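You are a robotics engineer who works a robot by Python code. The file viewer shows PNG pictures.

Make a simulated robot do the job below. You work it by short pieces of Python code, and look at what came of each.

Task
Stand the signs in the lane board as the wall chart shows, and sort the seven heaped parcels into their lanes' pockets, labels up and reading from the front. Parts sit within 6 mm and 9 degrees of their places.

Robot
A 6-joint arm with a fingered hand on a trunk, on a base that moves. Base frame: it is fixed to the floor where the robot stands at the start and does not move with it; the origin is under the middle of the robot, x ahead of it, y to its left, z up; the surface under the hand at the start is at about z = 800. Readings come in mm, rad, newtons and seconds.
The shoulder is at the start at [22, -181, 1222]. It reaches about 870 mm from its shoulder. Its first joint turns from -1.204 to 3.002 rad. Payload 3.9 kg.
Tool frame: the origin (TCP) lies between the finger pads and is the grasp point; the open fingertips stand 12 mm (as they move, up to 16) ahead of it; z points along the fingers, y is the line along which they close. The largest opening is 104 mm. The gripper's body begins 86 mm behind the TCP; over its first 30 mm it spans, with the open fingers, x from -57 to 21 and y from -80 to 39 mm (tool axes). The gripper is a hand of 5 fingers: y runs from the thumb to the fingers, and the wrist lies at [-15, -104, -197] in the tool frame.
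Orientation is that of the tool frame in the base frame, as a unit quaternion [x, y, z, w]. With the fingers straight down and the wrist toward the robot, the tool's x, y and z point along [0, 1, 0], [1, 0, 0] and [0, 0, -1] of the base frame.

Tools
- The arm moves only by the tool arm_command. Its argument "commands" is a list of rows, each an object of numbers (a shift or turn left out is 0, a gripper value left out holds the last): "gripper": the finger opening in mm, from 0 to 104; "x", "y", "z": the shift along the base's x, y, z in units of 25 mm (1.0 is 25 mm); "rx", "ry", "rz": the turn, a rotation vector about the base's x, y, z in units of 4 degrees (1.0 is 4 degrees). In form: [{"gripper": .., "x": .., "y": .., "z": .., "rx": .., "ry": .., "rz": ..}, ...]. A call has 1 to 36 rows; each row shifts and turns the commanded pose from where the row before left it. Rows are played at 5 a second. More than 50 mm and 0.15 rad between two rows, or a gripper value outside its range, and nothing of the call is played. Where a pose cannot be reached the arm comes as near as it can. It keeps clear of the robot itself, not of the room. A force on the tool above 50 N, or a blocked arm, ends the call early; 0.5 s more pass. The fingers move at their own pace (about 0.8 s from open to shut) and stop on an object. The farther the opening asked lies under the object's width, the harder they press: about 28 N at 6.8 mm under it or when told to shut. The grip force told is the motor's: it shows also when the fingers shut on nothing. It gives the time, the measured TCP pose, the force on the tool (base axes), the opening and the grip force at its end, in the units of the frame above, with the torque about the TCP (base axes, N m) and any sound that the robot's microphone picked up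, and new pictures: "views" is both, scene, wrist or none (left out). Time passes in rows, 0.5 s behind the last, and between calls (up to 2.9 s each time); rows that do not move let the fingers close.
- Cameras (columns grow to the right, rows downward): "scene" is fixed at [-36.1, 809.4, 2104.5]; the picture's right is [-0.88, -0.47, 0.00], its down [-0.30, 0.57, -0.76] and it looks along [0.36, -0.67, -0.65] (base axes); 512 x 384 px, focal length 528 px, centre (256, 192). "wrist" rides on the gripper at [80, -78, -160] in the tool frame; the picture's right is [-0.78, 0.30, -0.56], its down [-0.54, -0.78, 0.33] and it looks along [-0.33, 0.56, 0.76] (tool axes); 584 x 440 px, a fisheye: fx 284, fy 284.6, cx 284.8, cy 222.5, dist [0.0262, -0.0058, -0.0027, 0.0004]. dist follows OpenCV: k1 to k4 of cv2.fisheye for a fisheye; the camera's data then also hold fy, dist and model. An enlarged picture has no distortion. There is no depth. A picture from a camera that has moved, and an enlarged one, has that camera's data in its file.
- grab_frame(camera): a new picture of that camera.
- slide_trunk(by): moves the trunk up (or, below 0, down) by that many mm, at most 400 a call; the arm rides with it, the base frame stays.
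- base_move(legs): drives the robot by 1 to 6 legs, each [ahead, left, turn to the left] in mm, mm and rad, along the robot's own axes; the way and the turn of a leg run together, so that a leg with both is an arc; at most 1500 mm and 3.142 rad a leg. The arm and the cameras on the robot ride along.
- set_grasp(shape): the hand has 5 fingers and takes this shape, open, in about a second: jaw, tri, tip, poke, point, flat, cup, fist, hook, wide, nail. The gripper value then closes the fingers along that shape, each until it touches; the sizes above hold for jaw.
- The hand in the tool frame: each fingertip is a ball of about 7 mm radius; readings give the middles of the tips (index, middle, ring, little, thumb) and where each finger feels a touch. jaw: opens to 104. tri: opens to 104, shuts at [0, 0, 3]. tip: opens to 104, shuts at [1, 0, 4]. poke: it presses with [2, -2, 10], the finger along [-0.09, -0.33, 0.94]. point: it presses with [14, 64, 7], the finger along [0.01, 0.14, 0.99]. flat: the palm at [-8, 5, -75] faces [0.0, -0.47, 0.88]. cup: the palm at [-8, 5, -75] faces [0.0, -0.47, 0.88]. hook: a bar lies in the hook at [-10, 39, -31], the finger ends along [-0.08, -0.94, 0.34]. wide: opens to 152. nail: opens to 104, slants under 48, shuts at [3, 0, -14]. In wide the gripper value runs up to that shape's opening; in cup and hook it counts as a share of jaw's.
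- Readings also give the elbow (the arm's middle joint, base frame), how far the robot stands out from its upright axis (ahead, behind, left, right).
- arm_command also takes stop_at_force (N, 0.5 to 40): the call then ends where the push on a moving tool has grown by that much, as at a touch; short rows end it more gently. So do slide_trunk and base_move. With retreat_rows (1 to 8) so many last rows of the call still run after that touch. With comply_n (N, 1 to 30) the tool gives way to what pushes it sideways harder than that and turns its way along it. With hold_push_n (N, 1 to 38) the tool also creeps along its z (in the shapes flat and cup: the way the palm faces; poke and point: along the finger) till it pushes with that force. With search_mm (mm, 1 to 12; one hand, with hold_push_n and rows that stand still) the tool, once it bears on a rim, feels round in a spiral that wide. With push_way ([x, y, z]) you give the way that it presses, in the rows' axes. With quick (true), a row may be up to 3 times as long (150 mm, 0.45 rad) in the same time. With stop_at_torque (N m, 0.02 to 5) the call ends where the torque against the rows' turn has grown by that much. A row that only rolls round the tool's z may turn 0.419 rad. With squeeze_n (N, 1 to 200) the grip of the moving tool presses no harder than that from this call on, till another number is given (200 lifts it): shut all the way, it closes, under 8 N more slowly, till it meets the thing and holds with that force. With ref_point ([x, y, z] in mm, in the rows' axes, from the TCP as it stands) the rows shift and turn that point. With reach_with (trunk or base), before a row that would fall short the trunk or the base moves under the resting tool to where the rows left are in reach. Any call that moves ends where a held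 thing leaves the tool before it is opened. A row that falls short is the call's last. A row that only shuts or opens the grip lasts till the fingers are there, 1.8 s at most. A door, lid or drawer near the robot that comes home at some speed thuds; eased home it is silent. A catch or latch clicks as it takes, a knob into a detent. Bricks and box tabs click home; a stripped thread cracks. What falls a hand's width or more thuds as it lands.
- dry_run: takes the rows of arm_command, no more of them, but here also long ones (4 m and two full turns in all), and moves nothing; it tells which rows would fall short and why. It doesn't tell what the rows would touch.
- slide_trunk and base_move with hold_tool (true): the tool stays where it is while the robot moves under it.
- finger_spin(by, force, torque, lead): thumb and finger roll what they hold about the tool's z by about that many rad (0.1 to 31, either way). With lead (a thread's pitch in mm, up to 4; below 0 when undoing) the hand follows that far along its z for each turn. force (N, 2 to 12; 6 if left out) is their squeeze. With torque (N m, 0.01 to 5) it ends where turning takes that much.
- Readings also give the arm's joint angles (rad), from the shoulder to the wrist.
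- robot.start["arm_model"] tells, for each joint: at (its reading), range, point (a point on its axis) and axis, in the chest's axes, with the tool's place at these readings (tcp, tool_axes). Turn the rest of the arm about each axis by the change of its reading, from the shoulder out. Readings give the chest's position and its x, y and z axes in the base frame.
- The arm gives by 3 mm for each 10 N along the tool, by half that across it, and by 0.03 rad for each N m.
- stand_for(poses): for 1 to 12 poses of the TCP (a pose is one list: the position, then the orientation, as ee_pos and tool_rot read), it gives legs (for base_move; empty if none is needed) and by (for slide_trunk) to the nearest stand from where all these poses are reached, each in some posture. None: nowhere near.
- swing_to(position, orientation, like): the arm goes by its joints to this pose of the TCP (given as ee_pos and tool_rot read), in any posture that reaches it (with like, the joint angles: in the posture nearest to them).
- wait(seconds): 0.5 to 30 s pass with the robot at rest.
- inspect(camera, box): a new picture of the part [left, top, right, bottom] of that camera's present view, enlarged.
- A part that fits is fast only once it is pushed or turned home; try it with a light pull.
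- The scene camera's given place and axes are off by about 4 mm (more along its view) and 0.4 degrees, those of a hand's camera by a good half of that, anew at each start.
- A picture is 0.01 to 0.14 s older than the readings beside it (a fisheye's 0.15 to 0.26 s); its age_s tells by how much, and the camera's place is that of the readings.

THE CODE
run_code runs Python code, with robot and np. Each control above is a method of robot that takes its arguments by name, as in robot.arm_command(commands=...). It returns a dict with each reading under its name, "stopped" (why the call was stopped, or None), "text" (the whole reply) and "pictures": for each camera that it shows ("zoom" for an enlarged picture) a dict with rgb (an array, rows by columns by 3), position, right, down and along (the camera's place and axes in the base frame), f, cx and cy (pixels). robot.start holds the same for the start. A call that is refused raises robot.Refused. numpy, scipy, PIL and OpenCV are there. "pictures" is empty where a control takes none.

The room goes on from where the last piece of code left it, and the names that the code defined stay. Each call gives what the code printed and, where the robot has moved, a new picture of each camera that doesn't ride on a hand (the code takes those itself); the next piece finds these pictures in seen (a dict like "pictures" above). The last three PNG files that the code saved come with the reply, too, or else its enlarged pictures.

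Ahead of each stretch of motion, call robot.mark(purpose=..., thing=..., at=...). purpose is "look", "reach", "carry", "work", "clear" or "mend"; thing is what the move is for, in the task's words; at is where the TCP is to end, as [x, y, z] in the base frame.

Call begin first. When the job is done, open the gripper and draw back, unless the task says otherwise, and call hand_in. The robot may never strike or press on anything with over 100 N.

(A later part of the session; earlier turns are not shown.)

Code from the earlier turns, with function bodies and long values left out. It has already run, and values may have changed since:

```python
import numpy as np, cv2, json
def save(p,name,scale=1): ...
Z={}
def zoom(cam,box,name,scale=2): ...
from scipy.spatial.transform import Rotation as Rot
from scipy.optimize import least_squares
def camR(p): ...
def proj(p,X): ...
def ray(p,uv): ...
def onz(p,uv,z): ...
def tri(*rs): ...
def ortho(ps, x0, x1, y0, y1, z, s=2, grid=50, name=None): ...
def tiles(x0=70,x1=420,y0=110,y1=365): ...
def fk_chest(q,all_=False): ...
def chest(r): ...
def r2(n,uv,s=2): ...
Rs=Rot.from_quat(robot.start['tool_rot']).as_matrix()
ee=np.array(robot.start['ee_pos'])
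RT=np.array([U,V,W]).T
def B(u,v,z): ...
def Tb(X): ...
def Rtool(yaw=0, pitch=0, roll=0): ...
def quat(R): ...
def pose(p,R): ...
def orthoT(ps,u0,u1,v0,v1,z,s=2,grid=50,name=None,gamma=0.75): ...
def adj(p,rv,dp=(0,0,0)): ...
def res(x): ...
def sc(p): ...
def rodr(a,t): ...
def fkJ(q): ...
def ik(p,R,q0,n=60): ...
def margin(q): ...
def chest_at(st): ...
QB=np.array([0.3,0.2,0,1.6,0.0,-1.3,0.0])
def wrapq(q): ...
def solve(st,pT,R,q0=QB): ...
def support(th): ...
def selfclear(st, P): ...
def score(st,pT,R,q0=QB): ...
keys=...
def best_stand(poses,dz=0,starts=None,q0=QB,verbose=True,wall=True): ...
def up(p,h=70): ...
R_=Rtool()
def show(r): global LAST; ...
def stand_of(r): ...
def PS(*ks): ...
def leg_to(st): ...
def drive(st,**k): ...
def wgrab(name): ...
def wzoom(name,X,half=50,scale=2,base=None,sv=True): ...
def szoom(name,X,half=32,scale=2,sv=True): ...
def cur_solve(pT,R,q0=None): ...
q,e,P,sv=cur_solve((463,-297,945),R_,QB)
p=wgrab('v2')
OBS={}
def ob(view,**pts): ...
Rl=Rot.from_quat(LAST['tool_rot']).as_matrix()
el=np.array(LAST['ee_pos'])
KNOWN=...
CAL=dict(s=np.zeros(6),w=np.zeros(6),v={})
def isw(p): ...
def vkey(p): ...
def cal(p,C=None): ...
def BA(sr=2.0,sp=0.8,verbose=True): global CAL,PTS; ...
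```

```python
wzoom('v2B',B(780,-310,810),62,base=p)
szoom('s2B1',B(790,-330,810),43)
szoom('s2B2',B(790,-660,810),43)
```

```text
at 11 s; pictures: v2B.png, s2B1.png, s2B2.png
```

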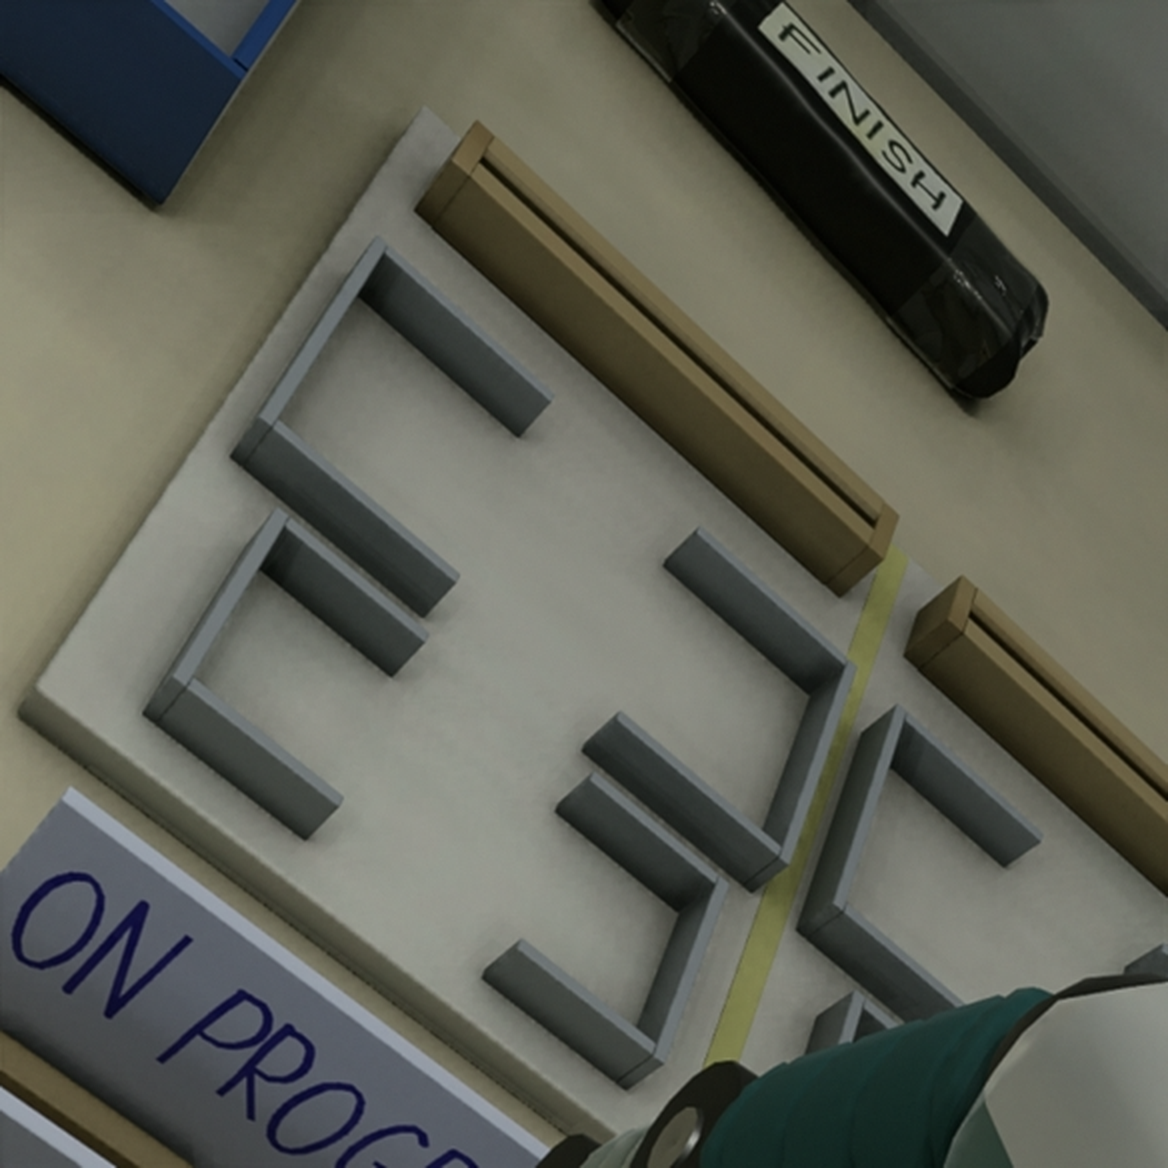

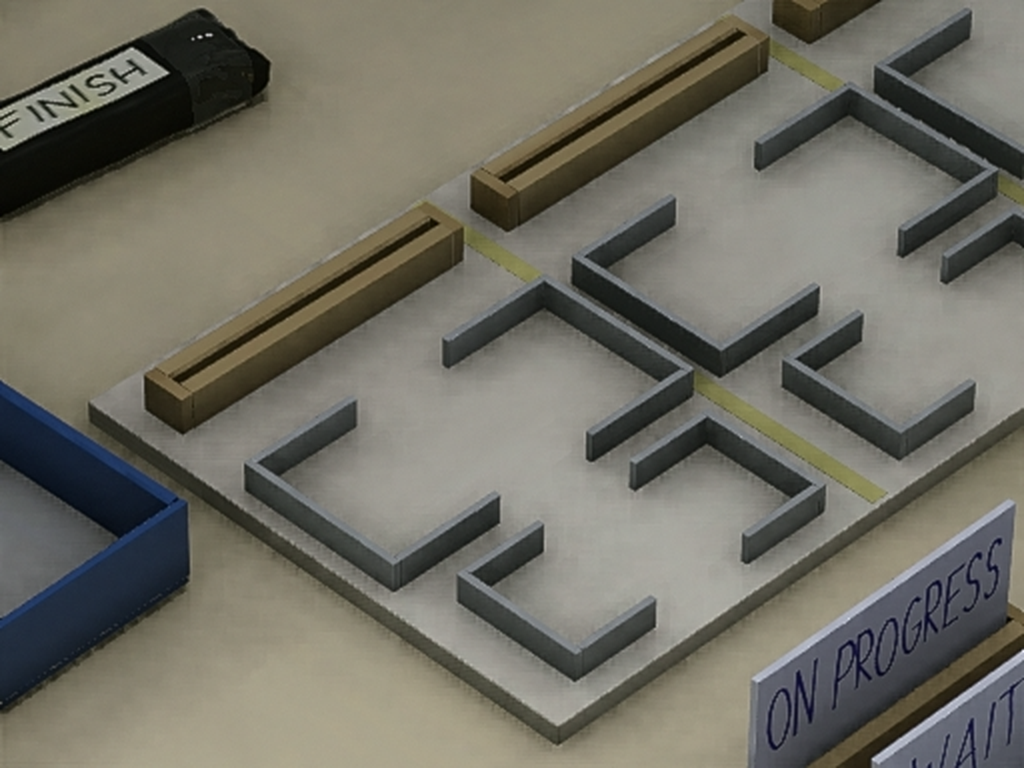

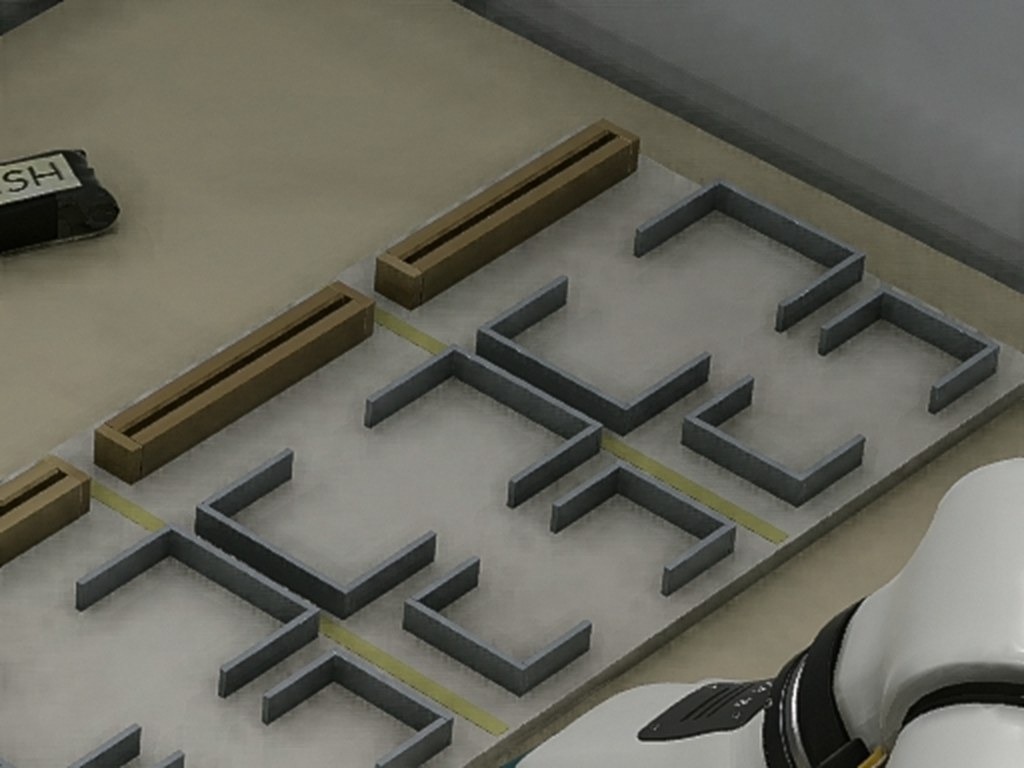

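```python
BP=dict(u0=860.,v0=-300.,yaw=0.,zt=808.,pitch=143.,Ls=126.,Ws=18.,Hs=15.,ab=-75.,Lb=132.,Wb=68.,hw=12.,as_=-150.,Lm=108.,Wm=52.)
def bpt(P,part,lane,cor,top=True):
    a,L,Wd,h={'blk':(0,P['Ls'],P['Ws'],P['Hs']),'big':(P['ab'],P['Lb'],P['Wb'],P['hw']),'sm':(P['as_'],P['Lm'],P['Wm'],P['hw'])}[part]
    a=a+(Wd/2 if cor[0]=='B' else -Wd/2 if cor[0]=='F' else 0); b=-(lane-2.5)*P['pitch']+(L/2 if cor[1]=='L' else -L/2 if cor[1]=='R' else 0)
    return bxy(P,a,b,P['zt']+(h if top else 0))
def bxy(P,a,b,z):
    t=np.radians(P['yaw']); return B(P['u0']+a*np.cos(t)-b*np.sin(t),P['v0']+a*np.sin(t)+b*np.cos(t),z)
BP['v0']=-515.
MOBS=[]
def mob(view,part,lane,**pts):
    for k,uv in pts.items(): MOBS.append((view,(part,lane,k[:2],len(k)==2),np.array(uv,float)/2))
mob('s2B1','blk',1,BL=(145,375),FL=(182,399),FR=(464,227),BR=(427,203),FLb=(183,431),BLb=(146,407))
mob('s2B1','blk',2,BL=(471,173),FL=(509,197),FR=(769,39),BR=(732,15),FLb=(508,230))
mob('s2B1','big',1,BL=(245,465),FL=(395,567),FLb=(395,590),BR=(543,276),FR=(694,372))
mob('s2B1','sm',1,BL=(458,575),FL=(577,656),FLb=(577,679),BR=(705,415),FR=(826,491))
mob('s2B1','big',2,BL=(572,258),FL=(722,353),BR=(849,83),FR=(998,172))
mob('s2B1','sm',2,BL=(783,358),FL=(902,434))
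mob('s2B2','blk',3,BL=(95,430),FL=(132,451),FR=(374,301),BR=(337,281)); mob('s2B2','blk',4,BL=(375,257),FL=(411,277),FR=(639,137),BR=(603,118))
mob('s2B2','big',3,BL=(196,508),FL=(346,597),BR=(451,346),FR=(602,429)); mob('s2B2','big',4,BL=(477,330),FL=(626,413),BR=(716,181),FR=(865,258))
mob('s2B2','sm',3,BL=(404,603),FL=(521,673),BR=(617,463),FR=(735,528)); mob('s2B2','sm',4,BL=(682,419),FL=(800,484),BR=(882,288),FR=(999,348))
mob('v2B','blk',1,BL=(478,120),FR=(886,556),BR=(899,516),FLb=(416,209),FRb=(841,596)); mob('v2B','blk',2,BL=(962,575),FLb=(905,654))
mob('v2B','big',1,BL=(377,236),FL=(259,416),FLb=(232,456),BR=(857,664),FR=(788,865),FRb=(753,892))
mob('v2B','sm',1,BL=(279,507),FL=(173,675),FLb=(144,712),BR=(728,881),FR=(664,1062),FRb=(627,1088))
mob('v2B','big',2,BL=(897,704),FL=(830,903),FLb=(798,930))
ob('v2B',Ol=(63,799),bFL=(37,686),bFLb=(19,713)); ob('s2B1',bFL=(557,727),bFLb=(557,744))
def BA(sr=2.0,sp=0.8,verbose=True):
    global CAL,PTS,BP
    names=[k for k in OBS if len(OBS[k])>1]
    used={v for k in names for v in OBS[k]}|{k[0] for k in KNOWN}|{m[0] for m in MOBS}
    vs=sorted({vkey(Z[v]) for v in used if isw(Z[v])}); bk=list(BP); nb=len(bk)
    X0=[tri(*[ray(cal(Z[v]),uv) for v,uv in OBS[k].items()])[0] for k in names]
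    def unpack(x):
        C=dict(s=x[:6],w=x[6:12],v={k:x[12+6*i:18+6*i] for i,k in enumerate(vs)}); n=12+6*len(vs); return C,dict(zip(bk,x[n:n+nb])),x[n+nb:].reshape(-1,3)
    byv={}
    for i,k in enumerate(names):
        for v,uv in OBS[k].items(): byv.setdefault(v,[]).append((i,uv))
    def f(x):
        C,P,X=unpack(x); cams={v:cal(Z[v],C) for v in used}; r=[]; f.res={}
        for v in sorted(used):
            Xs=[X[i] for i,_ in byv.get(v,[])]+[bpt(P,*m[1]) for m in MOBS if m[0]==v]; uv=[u for _,u in byv.get(v,[])]+[m[2] for m in MOBS if m[0]==v]
            if Xs: e=(proj(cams[v],np.array(Xs))-np.array(uv)); f.res[v]=e; r+=list(e.ravel()/0.9)
        for v,Xk,uv,sg in KNOWN: r+=list((2*proj(cams[v],Xk)-uv)/sg)
        return np.r_[r,x[:3]/5,x[3:6]/4,x[6:9]/3,x[9:12]/2,np.concatenate([np.r_[d[:3]/sr,d[3:]/sp] for d in C['v'].values()])]
    x0=np.r_[CAL['s'],CAL['w'],np.concatenate([CAL['v'].get(k,np.zeros(6)) for k in vs]),[BP[k] for k in bk],np.ravel(X0)]
    s=least_squares(f,x0,loss='soft_l1',max_nfev=30); CAL,BP,X=unpack(s.x); PTS=dict(zip(names,X)); r=f(s.x)
    if verbose:
        print('scene',CAL['s'],'wrist',CAL['w']); [print('  ',np.array(k),d) for k,d in CAL['v'].items()]
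        print({k:round(float(v),2) for k,v in BP.items()})
        print({v:(round(float(np.sqrt((e**2).mean())),2),round(float(np.abs(e).max()),1)) for v,e in f.res.items()})
        print({k:Tb(PTS[k]).round(1).tolist() for k in names})
BA()
for l in (1,2,3,4): print(l,Tb(bpt(BP,'blk',l,'CC')).round(1),Tb(bpt(BP,'big',l,'CC')).round(1),Tb(bpt(BP,'sm',l,'CC')).round(1))
for uv in [(170,376),(180,383),(431,218),(440,224)]: print(Tb(onz(cal(Z['s2B1']),np.array(uv)/2,BP['zt']+BP['Hs'])).round(1))
for uv in [(484,153),(480,163),(878,516),(874,527),(553,399),(699,526),(459,577),(620,711),(429,636),(594,772),(342,800),(521,939)]: print(Tb(onz(cal(Z['v2B']),np.array(uv)/2,BP['zt']+(BP['Hs'] if uv[0] in(484,480,878,874) else BP['hw']))).round(1))
```

```text
scene [-0.73  0.78 -0.89 -1.66 -3.71 -3.72] wrist [ 0.81 -2.64  1.34 -0.53  0.2   0.15]
   [ 276. -180. 1163.] [ 1.5  -0.93 -1.51  0.07  0.05  0.24]
   [ 304. -323. 1104.] [ 1.35  0.57  0.23 -0.34 -0.17 -2.29]
   [ 406.  -77. 1161.] [-0.85  0.29  1.21  0.13  0.26  0.56]
{'u0': 856.61, 'v0': -513.86, 'yaw': -0.05, 'zt': 811.41, 'pitch': 144.36, 'Ls': 123.81, 'Ws': 16.98, 'Hs': 14.18, 'ab': -74.92, 'Lb': 131.71, 'Wb': 66.98, 'hw': 10.39, 'as_': -149.62, 'Lm': 109.57, 'Wm': 50.92}
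{'a': (0.13, 0.2), 'b': (0.2, 0.4), 'g': (0.38, 0.6), 'h': (0.34, 0.8), 'i': (0.34, 1.1), 's2B1': (0.66, 2.6), 's2B2': (0.43, 1.0), 's2R': (0.47, 1.1), 'sB': (0.36, 0.9), 'v1A': (0.29, 0.6), 'v1B': (0.18, 0.5), 'v2B': (0.49, 1.1), 'v2R': (0.22, 0.6)}
{'Wl': [555.1, -234.5, 868.3], 'Fl': [508.1, -234.5, 868.4], 'El': [461.2, -234.2, 868.2], 'Fr': [507.2, -344.9, 869.4], 'Er': [460.6, -345.0, 869.4], 'Elb': [463.2, -234.2, 869.0], 'Flb': [510.1, -234.3, 868.9], 'rFL': [450.7, -224.6, 804.5], 'Ol': [601.5, -234.3, 868.7], 'Or': [600.1, -344.0, 870.5], 'Wr': [553.8, -344.9, 869.6], 'x1': [657.9, -56.2, 819.3], 'x2': [647.9, -34.8, 819.5], 'x3': [573.2, -66.2, 819.3], 'x4': [585.1, -88.7, 819.6], 'o1': [629.8, -62.5, 839.1], 'o2': [608.7, -63.0, 838.6], 'o3': [615.7, -136.5, 838.5], 'o4': [637.4, -135.4, 838.5], 'H1': [545.8, 184.4, 820.7], 'H2': [542.2, 163.4, 820.1], 'g1': [534.0, 98.1, 820.0], 'bFL': [673.2, -225.5, 809.2], 'bFLb': [673.2, -225.8, 801.6]}
1 [ 856.8 -297.3  825.6] [ 781.9 -297.3  821.8] [ 707.2 -297.2  821.8]
2 [ 856.7 -441.7  825.6] [ 781.8 -441.6  821.8] [ 707.1 -441.5  821.8]
3 [ 856.5 -586.   825.6] [ 781.6 -586.   821.8] [ 706.9 -585.9  821.8]
4 [ 856.4 -730.4  825.6] [ 781.5 -730.3  821.8] [ 706.8 -730.3  821.8]
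[ 859.1 -240.4  825.6]
[ 854.4 -240.3  825.6]
[ 858.2 -354.5  825.6]
[ 853.9 -354.4  825.6]
[ 857.3 -240.   825.6]
[ 853.5 -240.4  825.6]
[ 858.5 -354.2  825.6]
[ 854.1 -354.2  825.6]
[ 814.1 -277.5  821.8]
[ 815.2 -317.4  821.8]
[ 750.8 -277.3  821.8]
[ 751.4 -317.5  821.8]
[ 732.  -277.5  821.8]
[ 732.4 -317.6  821.8]
[ 683.7 -277.2  821.8]
[ 684.3 -317.4  821.8]
at 11 s; pictures: none, as the robot has not moved
```

```python
from scipy.spatial.transform import Slerp
from scipy.ndimage import gaussian_filter1d
def curpose(): return Tb(LAST['ee_pos']),Rot.from_quat(LAST['tool_rot']).as_matrix()
CMD=None   # commanded pose (table frame position, base rotation)
def plan(wps,v=38.,wdeg=7.,rnd=12.,start=None,ease=2):
    # wps: list of (pT or None, R or None, grip or None[, speed]); smooth path through them
    p,R=start or curpose(); g=GRIP[0]; P=[np.array(p,float)];Q=[Rot.from_matrix(R).as_quat()];G=[g];Vs=[]
    for w in wps:
        p2=np.array(w[0],float) if w[0] is not None else P[-1]; R2=w[1] if w[1] is not None else R; g2=w[2] if len(w)>2 and w[2] is not None else g; sp=w[3] if len(w)>3 else v
        ang=np.degrees(Rot.from_matrix(R2@R.T).magnitude()); n=int(max(np.linalg.norm(p2-P[-1]),ang*v/wdeg,1))
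        sl=Slerp([0,1],Rot.from_matrix([R,R2])); p1=P[-1]
        for t in np.linspace(0,1,n+1)[1:]:
            P.append(p1+(p2-p1)*t); q=sl(t).as_quat(); Q.append(q if q@Q[-1]>0 else -q); G.append(g+(g2-g)*t); Vs.append(sp)
        R=R2; g=g2
    P=np.array(P);Q=np.array(Q);G=np.array(G);Vs=np.array(Vs,float)
    if len(wps)>1 and rnd>0:
        def sm(A):
            k=min(int(4*rnd),len(A)-1); E=np.vstack([2*A[0]-A[k:0:-1],A,2*A[-1]-A[-2:-k-2:-1]]); return gaussian_filter1d(E,rnd,axis=0)[k:-k]
        P=sm(P);Q=sm(Q); Vs=np.minimum(Vs,gaussian_filter1d(Vs,rnd,mode='nearest'))
    Q/=np.linalg.norm(Q,axis=1)[:,None]
    n=len(Vs); s=np.arange(n)+.5; acc=v/ease
    vv=np.minimum(Vs,np.sqrt(2*acc*np.minimum(s,n-s))); tt=np.r_[0,np.cumsum(1/vv)]; N=max(int(np.ceil(tt[-1])),1)
    si=np.interp(np.linspace(0,tt[-1],N+1),tt,np.arange(n+1)); I=lambda A: np.array([np.interp(si,np.arange(n+1),A[:,j]) for j in range(A.shape[1])]).T
    Pp=I(P); Rr=Rot.from_quat(I(Q)); Gg=np.interp(si,np.arange(n+1),G)
    return Pp,Rr,Gg
def rows_of(Pp,Rr,Gg):
    rows=[]; gl=GRIP[0]
    for i in range(1,len(Pp)):
        d=RT@(Pp[i]-Pp[i-1])/25; rv=np.degrees((Rr[i]*Rr[i-1].inv()).as_rotvec())/4
        row=dict(x=float(d[0]),y=float(d[1]),z=float(d[2]),rx=float(rv[0]),ry=float(rv[1]),rz=float(rv[2]))
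        if abs(Gg[i]-gl)>=4 or (abs(Gg[i]-Gg[-1])<1e-6 and abs(Gg[i]-gl)>1e-6):
            gl=float(Gg[i]) if abs(Gg[i]-Gg[-1])>=4 else float(Gg[-1]); 
            if abs(gl-rows_of.last)>1e-6: row['gripper']=gl; rows_of.last=gl
        rows.append(row)
    return rows
GRIP=[104.]
def check(Pp,Rr,verbose=True):
    q=np.array(LAST['joint angles']); worst=9; ws=999; we=0; ez=9999
    for p,R in zip(Pp,Rr):
        q,e,P,sv=cur_solve(p,R.as_matrix(),q); worst=min(worst,margin(q)); ws=min(ws,sv); we=max(we,e)
        if P[2][0]>360: ez=min(ez,P[2][2])
    if verbose: print('rows',len(Pp)-1,'margin',round(worst,2),'sv',round(ws),'err',round(we,1),'elbow z',round(ez),'q',q)
    return worst,ws,we
def go(wps,dry=False,kw={},tail=0,force=False,**k):
    global CMD
    st=k.pop('start',None) or CMD or curpose()
    Pp,Rr,Gg=plan(wps,start=st,**k); rows_of.last=GRIP[0]; rows=rows_of(Pp,Rr,Gg)+[{}]*tail; m=check(Pp,Rr)
    if dry or len(rows)<=36:
        d=robot.dry_run(commands=rows[:36]); t=d['text']
        if dry: print(t); return
        if not force and (m[2]>1 or 'short' in t and 'no row' not in t.lower() and 'none' not in t.lower()): print('NOT RUN:',t); return
    for i in range(0,len(rows),36):
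        r=robot.arm_command(commands=rows[i:i+36],**kw)
        if r['stopped']: break
    show(r); GRIP[0]=float(Gg[-1]); CMD=None if r['stopped'] else (Pp[-1],Rr[-1].as_matrix())
    return r
def grip(g,n=1,**kw):
    r=show(robot.arm_command(commands=[{'gripper':float(g)}]+[{}]*(n-1),**kw)); GRIP[0]=float(g); print(r['fingertips']); return r
go([((462.2,-289.8,905),R_,30),((462.2,-289.8,855),R_,24,22)],dry=True)
```

```text
rows 5 margin 0.12 sv 48 err 0.2 elbow z 9999 q [ 0.07  0.22  0.    2.11 -0.13 -1.58  0.57]
every row is in reach
fingertips at the last pose, as now bent (base frame): [[411.0, -424.0, 852.0], [407.0, -441.0, 851.0], [338.0, -436.0, 910.0], [334.0, -448.0, 917.0], [296.0, -397.0, 853.0]]
at 11 s; pictures: scene
```

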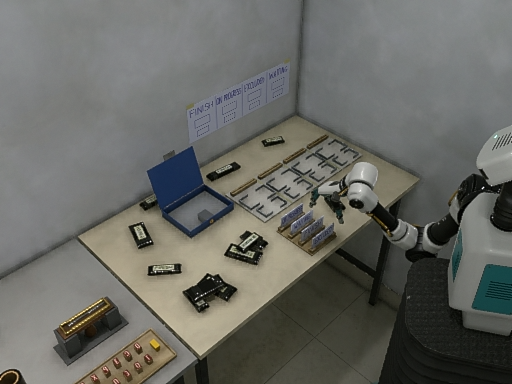

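```python
def go(wps,dry=False,kw={},tail=0,force=False,g0=None,**k):
    global CMD
    st=k.pop('start',None) or CMD or curpose(); gold=GRIP[0]
    if g0 is not None: GRIP[0]=float(g0)
    Pp,Rr,Gg=plan(wps,start=st,**k); rows_of.last=GRIP[0]; rows=rows_of(Pp,Rr,Gg)+[{}]*tail; m=check(Pp,Rr)
    if g0 is not None: rows[0].setdefault('gripper',float(g0))
    GRIP[0]=gold
    if dry or len(rows)<=36:
        t=robot.dry_run(commands=rows[:36])['text']
        if dry: print(t); return
        if not force and not t.startswith('every row is in reach'): print('NOT RUN:',t); return
    for i in range(0,len(rows),36):
        r=robot.arm_command(commands=rows[i:i+36],**kw)
        if r['stopped']: break
    show(r); GRIP[0]=float(Gg[-1]); CMD=None if r['stopped'] else (Pp[-1],Rr[-1].as_matrix())
    return r
r=go([((462.2,-289.8,855),R_)],g0=24,v=20)
print(r['fingertips'])
p=wgrab('v3'); wzoom('v3R',B(462,-280,850),75,base=p); szoom('s3R',B(462,-290,860),32)
```

```text
rows 7 margin 0.12 sv 48 err 0.1 elbow z 9999 q [ 0.07  0.22  0.    2.11 -0.13 -1.58  0.57]
t 13.2 stop: None | T [ 460.2 -289.6  854.5] ZYX [-0.2 -0.1  0.3] F [ 0.2 -0.9  0.1] M [-0.03  0.02  0.01] w 24.9 gf 0.1 q [ 0.06  0.21  0.    2.12 -0.14 -1.59  0.57]
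    joints allow a turn about the tool's z of : [1.047, -2.269]
[[8.1, 14.5, 3.1], [-8.7, 16.6, 2.7], [-24.6, -7.6, -57.2], [-35.6, -8.0, -63.6], [1.1, -14.6, 1.0]]
at 13 s; pictures: scene, v3R.png, s3R.png
```

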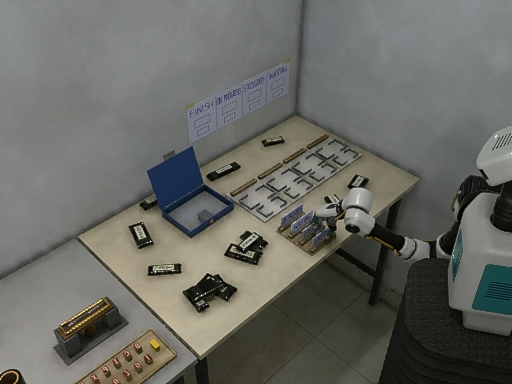

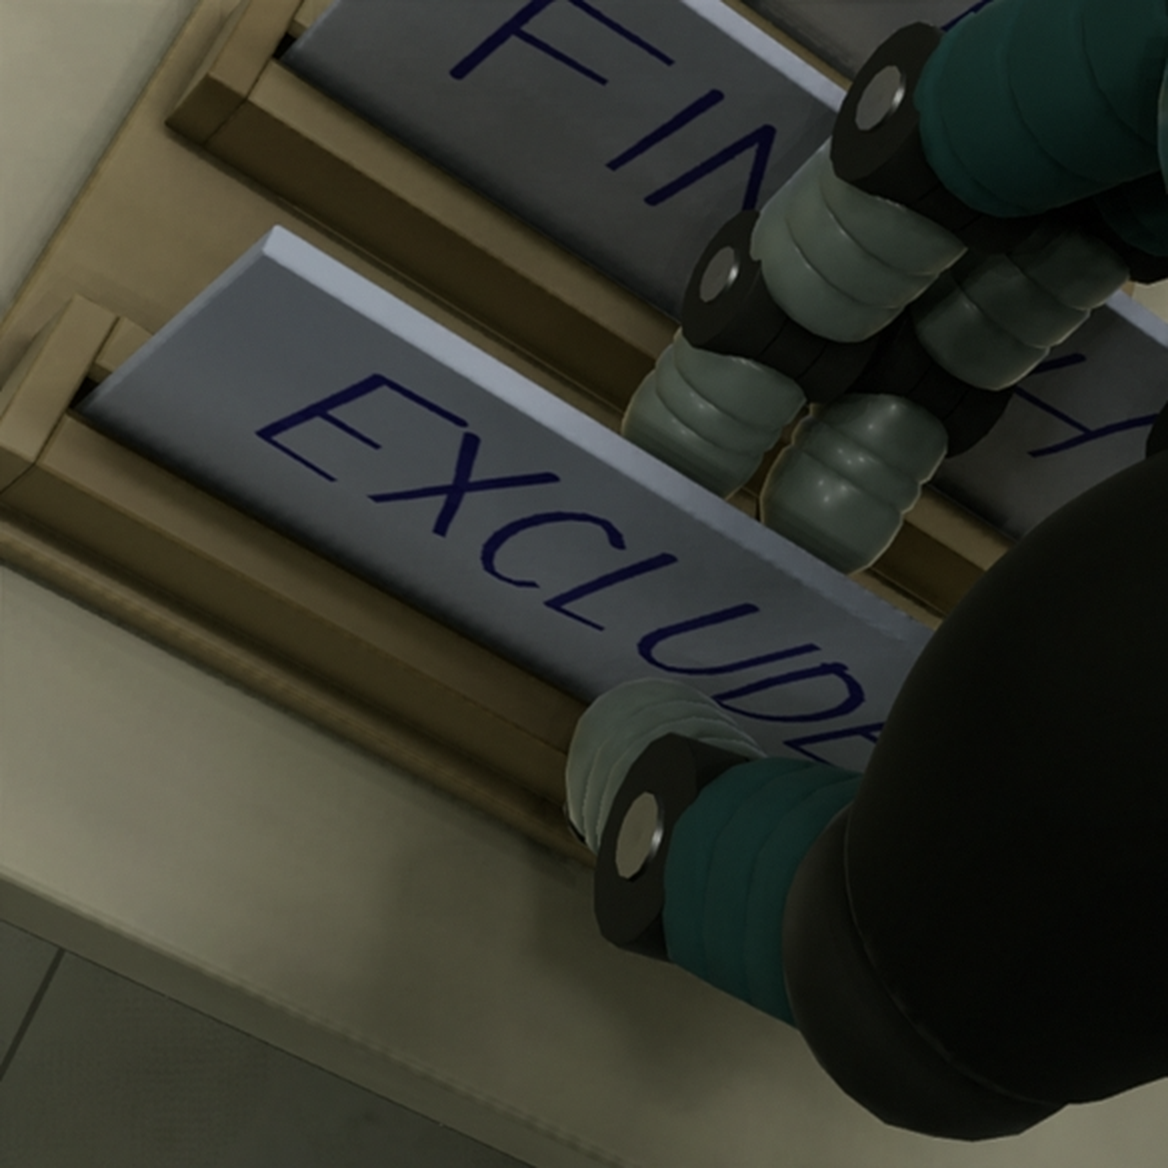

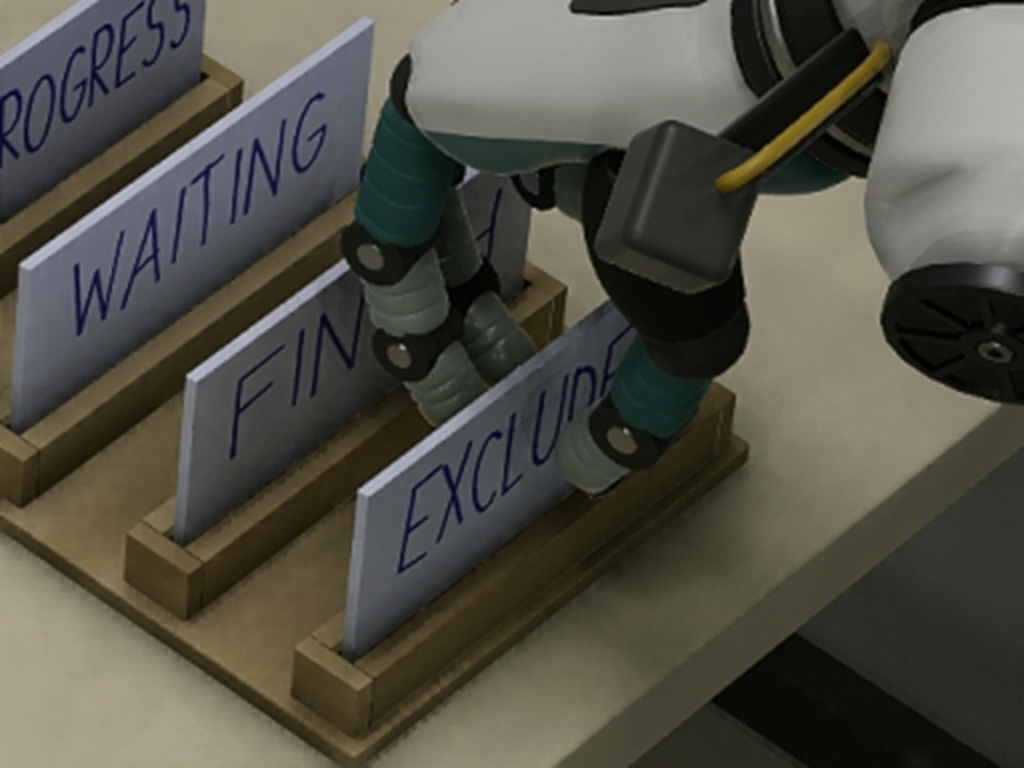

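```python
ob('v3R',El=(264,251),Elb=(277,226)); ob('s3R',El=(371,495),Elb=(360,488))
pc=cal(Z['v3R'])
for uv in [(264,251),(277,226),(700,522),(718,497),(895,642),(912,617)]: print(Tb(onz(pc,np.array(uv)/2,868.8)).round(1))
Rl=Rot.from_quat(LAST['tool_rot']).as_matrix(); el=np.array(LAST['ee_pos'])
for t in LAST['fingertips']:
    X=el+Rl@np.array(t); print(Tb(X).round(1),(2*proj(pc,X)).round(0),(2*proj(cal(Z['s3R']),X)).round(0), 2*pc['f']*7/np.linalg.norm(X-pc['position']))
for n,uv in (('v3R',(264,251)),('v3R',(277,226))): print((2*proj(cal(Z[n]),PTS['El' if uv[0]==264 else 'Elb'])).round(0),uv)
print(2*proj(cal(Z['s3R']),PTS['El']))
```

```text
[ 460.  -234.   868.8]
[ 462.5 -233.9  868.8]
[ 459.6 -278.   868.8]
[ 462.6 -278.8  868.8]
[ 459.5 -300.3  868.8]
[ 462.5 -301.3  868.8]
[ 474.7 -281.6  851.5] [681. 447.] [459. 408.] 71.15362949268341
[ 476.8 -298.4  851.8] [821. 511.] [503. 363.] 68.63693176896474
[ 452.4 -314.6  911.5] [1364.  711.] [668. 176.] 87.72416888276184
[ 451.9 -325.6  917.9] [1533.  770.] [707. 129.] 85.91017910716809
[ 445.6 -288.5  853.5] [654. 750.] [588. 455.] 75.11353396338924
[270. 243.] (264, 251)
[285. 220.] (277, 226)
[365.91 497.57]
at 13 s; pictures: none, as the robot has not moved
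```

```python
r=grip(0,2,squeeze_n=20); print(r['text'])
robot.mark(purpose='carry',thing='EXCLUDED sign',at=list(B(856.5,-586,861)))
if abs(r['wrist_force'][0])<8:
    p0,Rr=CMD
    r=go([(p0+[0,0,22],None,None,14),(p0+[0,0,80],None)],v=30); print(r['fingertips'])
    p=wgrab('v4'); wzoom('v4S',np.array(LAST['ee_pos'])+[0,0,-20],85,base=p); szoom('s4S',np.array(LAST['ee_pos'])+[0,0,-20],32)
```

```text
t 15.1 stop: None | T [ 460.4 -289.5  854.7] ZYX [-0.2 -0.2  0.3] F [1.1 0.  0.9] M [ 0.   -0.04  0.06] w 0.0 gf 19.8 q [ 0.06  0.21  0.    2.12 -0.14 -1.59  0.57]
    mean force : [0.56, 0.03, 0.18]
    touch : [[3.6, 0.5, 3.8], [-11.3, 1.1, 3.5], None, None, [-1.3, -2.2, 2.1]]
    joints allow a turn about the tool's z of : [1.047, -2.269]
[[3.8, 4.7, 4.0], [-10.4, 4.8, 3.4], [-24.8, -6.9, -61.2], [-35.8, -6.9, -67.5], [-0.6, -7.2, 1.8]]
t: 15.1
ee_pos: [352.8, -413.9, 854.7]
tool_rot: [0.807, 0.591, 0.003, 0.0]
wrist_force: [1.1, -0.3, 0.9]
mean force: [0.56, 0.03, 0.18]
moment: [-0.01, -0.04, 0.06]
width: 0.0
finger_force: 19.8
shape: tri
fingertips: [[3.8, 4.7, 4.0], [-10.4, 4.8, 3.4], [-24.8, -6.9, -61.2], [-35.8, -6.9, -67.5], [-0.6, -7.2, 1.8]]
touch: [[3.6, 0.5, 3.8], [-11.3, 1.1, 3.5], -, -, [-1.3, -2.2, 2.1]]
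joint angles: [0.061, 0.213, 0.0, 2.122, -0.136, -1.587, 0.567]
elbow: [-22.4, -431.9, 902.0]
joints allow a turn about the tool's z of: [1.047, -2.269]
trunk travel left (down, up): [-327.0, 130.0]
robot x, y, heading: [-135.9, -205.7, 0.243]
stands out: [466.0, 326.0, 295.0, 391.0]
chest position: [-150.8, -207.2, 1222.8]
chest axes: [[0.9696, 0.2401, -0.0466], [-0.2402, 0.9707, 0.0025], [0.0458, 0.0088, 0.9989]]
rows 5 margin 0.15 sv 52 err 0.1 elbow z 9999 q [ 0.22  0.27  0.    2.23 -0.07 -1.86  0.53]
t 16.5 stop: None | T [ 460.3 -290.1  934.6] ZYX [-0.2 -0.2  0.3] F [ 0.1  0.1 -0.3] M [0.01 0.   0.01] w 0.0 gf 20.3 q [ 0.22  0.25  0.    2.25 -0.09 -1.87  0.52]
    touch : [[10.0, -0.8, 4.7], [-11.0, 2.3, 2.8], None, None, [-0.5, -2.4, 2.6]]
    joints allow a turn about the tool's z of : [0.698, -2.094]
[[11.3, 3.2, 4.1], [-9.9, 5.8, 4.3], [-24.9, -5.3, -66.2], [-37.3, -6.2, -70.7], [-2.1, -6.5, 3.3]]
at 17 s; pictures: scene, v4S.png, s4S.png
```

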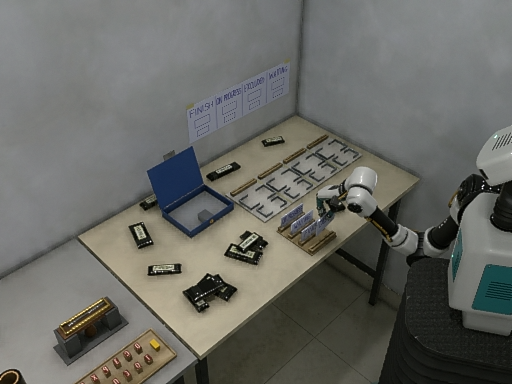

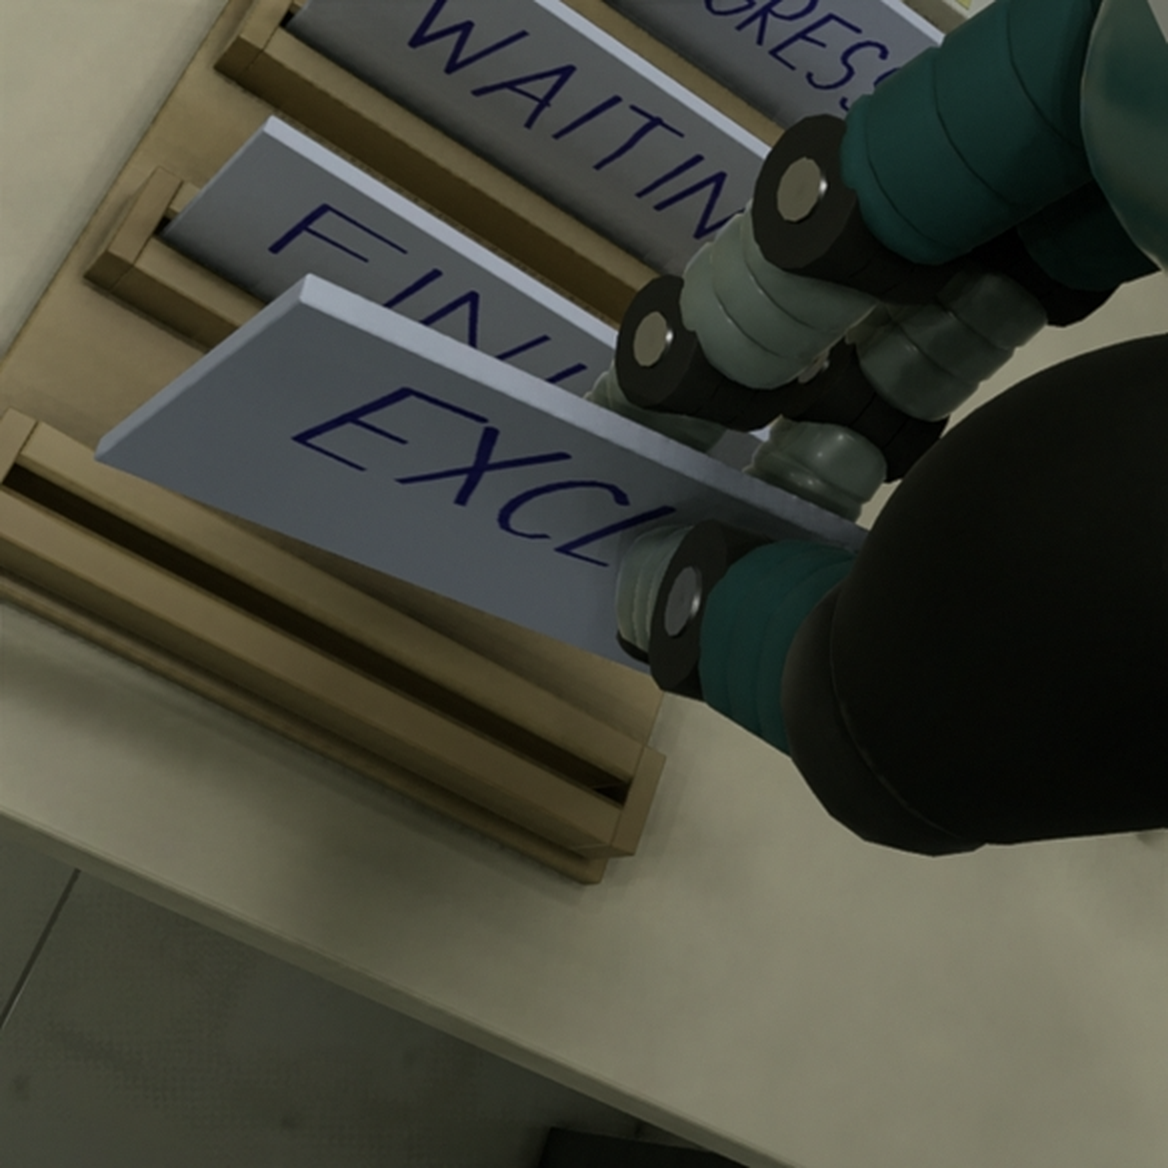

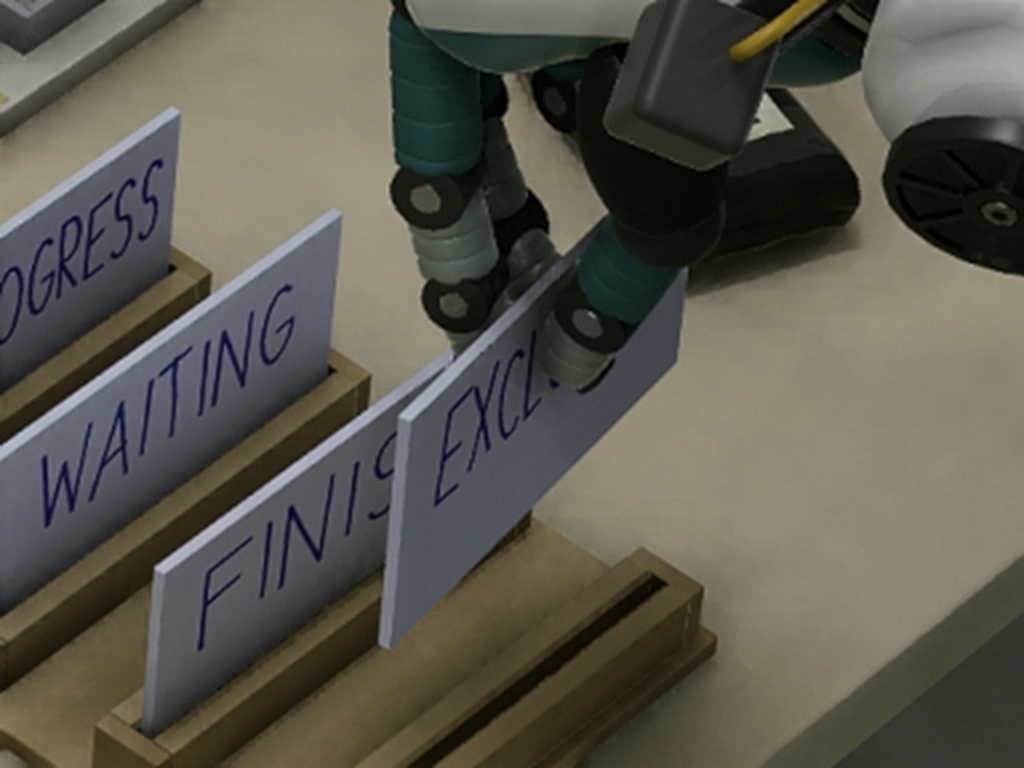

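```python
SL,SH,STH=110.7,64.,3.0
def spt(x,c,H=None):
    # x: centre of the sign's top edge (table frame) + rotvec (table frame, deg); c like 'FLT' front/back,left/right,top/bottom
    H=H or SH
    l=np.array([{'F':-1,'B':1,'C':0}[c[0]]*STH/2,{'L':1,'R':-1,'C':0}[c[1]]*SL/2,{'T':0,'B':-H}[c[2]]])
    return RT@(x[:3]+Rot.from_rotvec(np.radians(x[3:6])).apply(l))
def linedist(cam,A,Bq,uv):
    a,b=proj(cam,A),proj(cam,Bq); d=(b-a)/np.linalg.norm(b-a); return (uv-a)@np.array([-d[1],d[0]])
def fit_sign(pts,lines,x0,freeH=False,tipz=True):
    el=np.array(LAST['ee_pos']); Rl=Rot.from_quat(LAST['tool_rot']).as_matrix(); tips=[el+Rl@np.array(LAST['fingertips'][i]) for i in (0,1,4)]
    cams={v:cal(Z[v]) for v in {p[0] for p in pts+lines}}
    def f(y):
        x=y[:6];H=y[6]; r=[]
        for v,c,uv in pts: r+=list((proj(cams[v],spt(x,c,H))-np.array(uv)/2)/(1 if isw(Z[v]) else 2))
        for v,c1,c2,uv in lines: r.append(linedist(cams[v],spt(x,c1,H),spt(x,c2,H),np.array(uv)/2)/(1 if isw(Z[v]) else 2))
        r.append((H-SH)/(5 if freeH else .1))
        n=RT@Rot.from_rotvec(np.radians(x[3:6])).apply([1,0,0]); f.t=[(t-RT@x[:3])@n for t in tips]
        return r
    s=least_squares(f,np.r_[x0,SH],loss='soft_l1'); print('sign',s.x.round(2),'res',np.round(s.fun,1),'tips',np.round(f.t,1)); return s.x[:6]
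pts=[('v4S','FLT',(300,303)),('v4S','BLT',(308,273)),('v4S','FLB',(96,459)),('v4S','BLB',(101,438)),('s4S','FLT',(411,421)),('s4S','BLT',(398,416)),('s4S','FLB',(390,648)),('s4S','BLB',(379,643)),('s4S','FRB',(677,360))]
lines=[('v4S','FLB','FRB',(645,672)),('v4S','BLT','BRT',(865,530)),('v4S','BLT','BRT',(585,400))]
xs=fit_sign(pts,lines,[461,-290,948,0,0,0],True)
for uv in [(17,462),(4,484),(628,782),(621,805)]: print(Tb(onz(cal(Z['v4S']),np.array(uv)/2,819.)).round(1))
print(2*proj(cal(Z['v4S']),PTS['Fl']),2*proj(cal(Z['s4S']),PTS['Fl']))
```

```text
sign [ 458.82 -292.19  946.85    1.29    1.53    7.45   60.88] res [-0.5 -0.5  0.5  0.4 -0.9  0.1  1.3 -1.   1.1  0.8  1.2  0.5  1.2  0.4  0.8  0.1  0.8  1.3 -0.   0.6 -0.1 -0.6] tips [ 6.9  6.6 -4.6]
[ 464.8 -235.   819. ]
[ 460.9 -235.   819. ]
[ 464.5 -351.   819. ]
[ 460.5 -351.2  819. ]
[252.08 124.49] [162.88 573.77]
at 17 s; pictures: none, as the robot has not moved
```

```python
ob('v4S',Fl=(265,131),Flb=(272,116),eFR=(612,846),eBR=(666,757),eFRb=(584,854)); ob('s4S',Fl=(166,573),Flb=(155,567),Wr=(342,214),Or=(180,113),eBR=(640,549))
OBS.pop('eFR');OBS.pop('eFRb')
ob('v2R',eBR=(918,984)) if False else None
ob('v4S',fFLb=(84,274),fBL=(160,166)); ob('v2R',fFLb=(379,478),fBL=(450,376)); ob('v3R',fFLb=(165,124)); ob('s2R',fFLb=(439,629),fBL=(392,567))
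for v,t,uv in (('v3R',[8.1,14.5,3.1],(688,440)),('v3R',[-8.7,16.6,2.7],(830,508)),('v3R',[1.1,-14.6,1.0],(648,755))):
    KNOWN.append((v,Z[v]['ee']+Z[v]['R']@np.array(t),uv,12))
BA()
xs=fit_sign(pts,lines,xs,True)
```

```text
scene [-0.79  1.3  -1.68 -0.72 -2.74 -3.57] wrist [ 0.84 -3.45  1.61 -1.04  0.28 -0.12]
   [ 276. -180. 1163.] [ 1.53 -1.22 -1.67  0.03  0.01  0.43]
   [ 301. -315. 1094.] [ 1.38  0.46  1.67  0.16  0.9  -0.74]
   [ 303. -315. 1014.] [-0.37 -0.92 -0.2   0.19 -0.61  0.21]
   [ 304. -323. 1104.] [ 0.78  0.86 -0.41 -0.73 -0.24 -2.11]
   [ 406.  -77. 1161.] [-1.17  0.54  0.68  0.04  0.27  1.04]
{'u0': 855.67, 'v0': -513.9, 'yaw': -0.09, 'zt': 811.23, 'pitch': 144.4, 'Ls': 123.84, 'Ws': 16.98, 'Hs': 14.17, 'ab': -74.92, 'Lb': 131.75, 'Wb': 66.96, 'hw': 10.41, 'as_': -149.6, 'Lm': 109.6, 'Wm': 50.91}
{'a': (0.16, 0.3), 'b': (0.21, 0.4), 'g': (0.4, 0.7), 'h': (0.41, 1.0), 'i': (0.4, 0.9), 's2B1': (0.66, 2.6), 's2B2': (0.43, 1.0), 's2R': (0.45, 1.0), 's3R': (1.04, 1.9), 's4S': (0.51, 1.3), 'sB': (0.38, 0.9), 'v1A': (0.29, 0.6), 'v1B': (0.19, 0.5), 'v2B': (0.49, 1.2), 'v2R': (0.33, 0.6), 'v3R': (0.22, 0.4), 'v4S': (0.42, 0.7)}
{'Wl': [554.3, -234.3, 868.4], 'Fl': [507.1, -234.3, 868.5], 'El': [460.2, -234.0, 868.6], 'Fr': [506.2, -344.6, 869.6], 'Er': [459.7, -344.6, 869.7], 'Elb': [462.3, -233.9, 869.5], 'Flb': [509.5, -234.1, 868.8], 'rFL': [449.8, -224.3, 804.6], 'Ol': [600.7, -234.1, 868.7], 'Or': [598.9, -343.1, 871.1], 'Wr': [552.6, -343.9, 870.3], 'x1': [657.3, -56.0, 819.2], 'x2': [647.1, -34.5, 819.5], 'x3': [572.4, -65.8, 819.4], 'x4': [584.3, -88.3, 819.6], 'o1': [629.2, -62.4, 838.8], 'o2': [608.1, -62.9, 838.3], 'o3': [614.9, -136.1, 838.6], 'o4': [636.6, -135.0, 838.5], 'H1': [545.2, 184.8, 820.8], 'H2': [541.6, 163.8, 820.2], 'g1': [533.3, 98.5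, 820.1], 'bFL': [672.5, -225.4, 809.0], 'bFLb': [672.5, -225.7, 801.4], 'eBR': [470.7, -353.7, 819.0], 'fFLb': [499.0, -227.5, 809.3], 'fBL': [517.2, -227.7, 821.0]}
sign [ 456.7  -289.87  949.08    1.21    1.14    7.44   60.85] res [-0.6 -0.3  0.5  0.3 -0.9  0.1  1.4 -1.2  1.1  0.9  1.1  0.6  0.8  0.3  0.4 -0.   0.5  0.9 -0.2  0.8 -0.  -0.6] tips [ 8.6  8.4 -2.8]
at 17 s; pictures: none, as the robot has not moved
```

```python
SH=61.
def fit_sign(pts,lines,x0,freeH=False,ztop=None,verbose=True):
    el=np.array(LAST['ee_pos']); Rl=Rot.from_quat(LAST['tool_rot']).as_matrix(); tips=[el+Rl@np.array(LAST['fingertips'][i]) for i in (0,1,4)]
    cams={v:cal(Z[v]) for v in {p[0] for p in pts+lines}}
    def f(y):
        x=y[:6];H=y[6]; r=[]
        for v,c,uv in pts: r+=list((proj(cams[v],spt(x,c,H))-np.array(uv)/2)/(1 if isw(Z[v]) else 3))
        for v,c1,c2,uv in lines: r.append(linedist(cams[v],spt(x,c1,H),spt(x,c2,H),np.array(uv)/2)/(1 if isw(Z[v]) else 3))
        r.append((H-SH)/(5 if freeH else .1))
        n=RT@Rot.from_rotvec(np.radians(x[3:6])).apply([1,0,0]); f.t=[(t-RT@x[:3])@n for t in tips]
        r.append(((f.t[0]+f.t[1])/2+f.t[2])/2/0.7)
        if ztop is not None: r.append((x[2]-el[2]-ztop)/1.0)
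        return r
    s=least_squares(f,np.r_[x0,SH],loss='soft_l1')
    if verbose: print('sign',s.x.round(2),'res',np.round(s.fun,1),'tips',np.round(f.t,1))
    return s.x[:6]
xs=fit_sign(pts,lines,xs,True,ztop=14.1)
def inhand(x):  # object pose (table frame) -> pose in the tool frame
    p,R=curpose(); Ro=RT@Rot.from_rotvec(np.radians(x[3:6])).as_matrix(); return R.T@(RT@(x[:3]-p)),R.T@Ro
def tool_for(h,pT,rv=(0,0,0)):
    Ro=RT@Rot.from_rotvec(np.radians(rv)).as_matrix(); R=Ro@h[1].T; return np.array(pT,float)-Tb(R@h[0]),R
def obj_now(h):
    p,R=curpose(); return np.r_[p+Tb(R@h[0]),np.degrees(Rot.from_matrix(RT.T@R@h[1]).as_rotvec())]
HS=inhand(xs); print(HS[0])
def slot(l): return Tb(bpt(BP,'blk',l,'CC'))
def sp(l,gap): s=slot(l); return (s[0],s[1],s[2]+gap+SH)
pa,Ra=tool_for(HS,sp(3,5)); pb,Rb=tool_for(HS,sp(3,-15)); print(pa,pb)
keys.update(rF=(508,-290,855),rW=(555,-290,855),rO=(601,-290,855))
x,_=best_stand([(pa+[0,0,15],Ra),(pb,Rb)]+PS('rW','rO')+[(tool_for(HS,sp(2,15))[0],R_)],starts=[(74,-284,40),(100,-300,40)])
```

```text
sign [ 457.13 -289.99  948.23    1.36    1.49    7.55   60.21] res [-0.5 -0.3  0.5  0.4 -0.9  0.3  1.3 -1.   0.5  0.8  0.6  0.6  0.5  0.2  0.3  0.   0.2  0.7 -0.2  0.8 -0.  -0.2  3.6 -0.5] tips [ 8.3  8.  -3.2]
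[  0.19  -3.14 -13.64]
[ 859.03 -587.    877.87] [ 859.03 -587.    857.87]
[  64. -255.   36.] [ 1.1  1.   1.1  1.   2.   1.4  2.  14.  14.1]
at 17 s; pictures: none, as the robot has not moved
```

```python
r=drive((66,-257,36)); CMD=None; print(r['fingertips'],r.get('touch'))
HS=(HS[0]+np.array([0,1.2,0.5]),HS[1])
pa,Ra=tool_for(HS,sp(3,6))
p0,_=curpose()
go([((680,-380,935),None),(pa+[0,0,25],Ra),(pa,Ra,None,15)],dry=True)
```

```text
t 18.5 stop: None | T [ 597.5 -265.   935.8] ZYX [4.6 0.  0.2] F [ 0.5  0.1 -0.4] M [ 0.02 -0.02 -0.01] w 0.0 gf 19.9 q [ 0.22  0.24  0.    2.25 -0.1  -1.87  0.52]
    touch : [[7.6, 0.9, 3.9], [-7.0, 0.7, 3.0], None, None, [1.7, -2.0, 3.4]]
stand [  65.4 -251.6   36.2   -0.3] want (66, -257, 36)
[[7.1, 4.7, 5.3], [-8.4, 5.1, 4.1], [-24.9, -5.3, -66.2], [-37.3, -6.2, -70.7], [2.1, -7.1, 2.0]] [[7.6, 0.9, 3.9], [-7.0, 0.7, 3.0], None, None, [1.7, -2.0, 3.4]]
rows 14 margin -0.03 sv 2 err 47.7 elbow z 1055 q [-1.18  2.09  0.    1.07  1.76 -0.09  0.99]
would fall short: row 5, 6, 7, 8, 9, 10 (row 5: the arm can't take that pose from this posture; short by 39.0 mm and 0.017 rad; another posture of the arm reaches the last pose; with reach_with the robot looks for a place from which the rows are in reach)
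fingertips at the last pose, as now bent (base frame): [[651.0, -812.0, 873.0], [644.0, -826.0, 874.0], [626.0, -836.0, 944.0], [620.0, -846.0, 949.0], [637.0, -812.0, 875.0]]
at 18 s; pictures: scene
```

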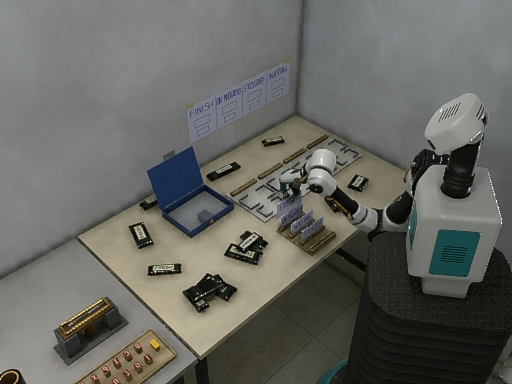

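```python
p=wgrab('v5'); wzoom('v5S',np.array(LAST['ee_pos'])+[0,0,-20],85,base=p); szoom('s5S',np.array(LAST['ee_pos'])+[0,0,-20],32)
for mid in [(760,-380,925),(800,-400,925),(820,-450,920)]:
    go([(mid,None),(pa+[0,0,15],Ra),(pa,Ra,None,15)],dry=True,rnd=25)
```

```text
rows 14 margin 0.14 sv 43 err 0.1 elbow z 986 q [ 0.49  0.96  0.    0.96  0.62 -0.98  0.33]
every row is in reach
fingertips at the last pose, as now bent (base frame): [[651.0, -812.0, 873.0], [644.0, -827.0, 874.0], [626.0, -836.0, 944.0], [620.0, -846.0, 949.0], [637.0, -812.0, 875.0]]
rows 14 margin 0.14 sv 43 err 0.1 elbow z 984 q [ 0.49  0.96  0.    0.96  0.62 -0.98  0.33]
every row is in reach
fingertips at the last pose, as now bent (base frame): [[651.0, -812.0, 873.0], [644.0, -827.0, 874.0], [626.0, -836.0, 944.0], [620.0, -846.0, 949.0], [637.0, -813.0, 875.0]]
rows 14 margin 0.14 sv 43 err 0.2 elbow z 998 q [ 0.49  0.96  0.    0.96  0.62 -0.98  0.33]
every row is in reach
fingertips at the last pose, as now bent (base frame): [[651.0, -812.0, 873.0], [644.0, -826.0, 874.0], [626.0, -836.0, 944.0], [620.0, -846.0, 949.0], [638.0, -812.0, 875.0]]
at 18 s; pictures: scene, v5S.png, s5S.png
```

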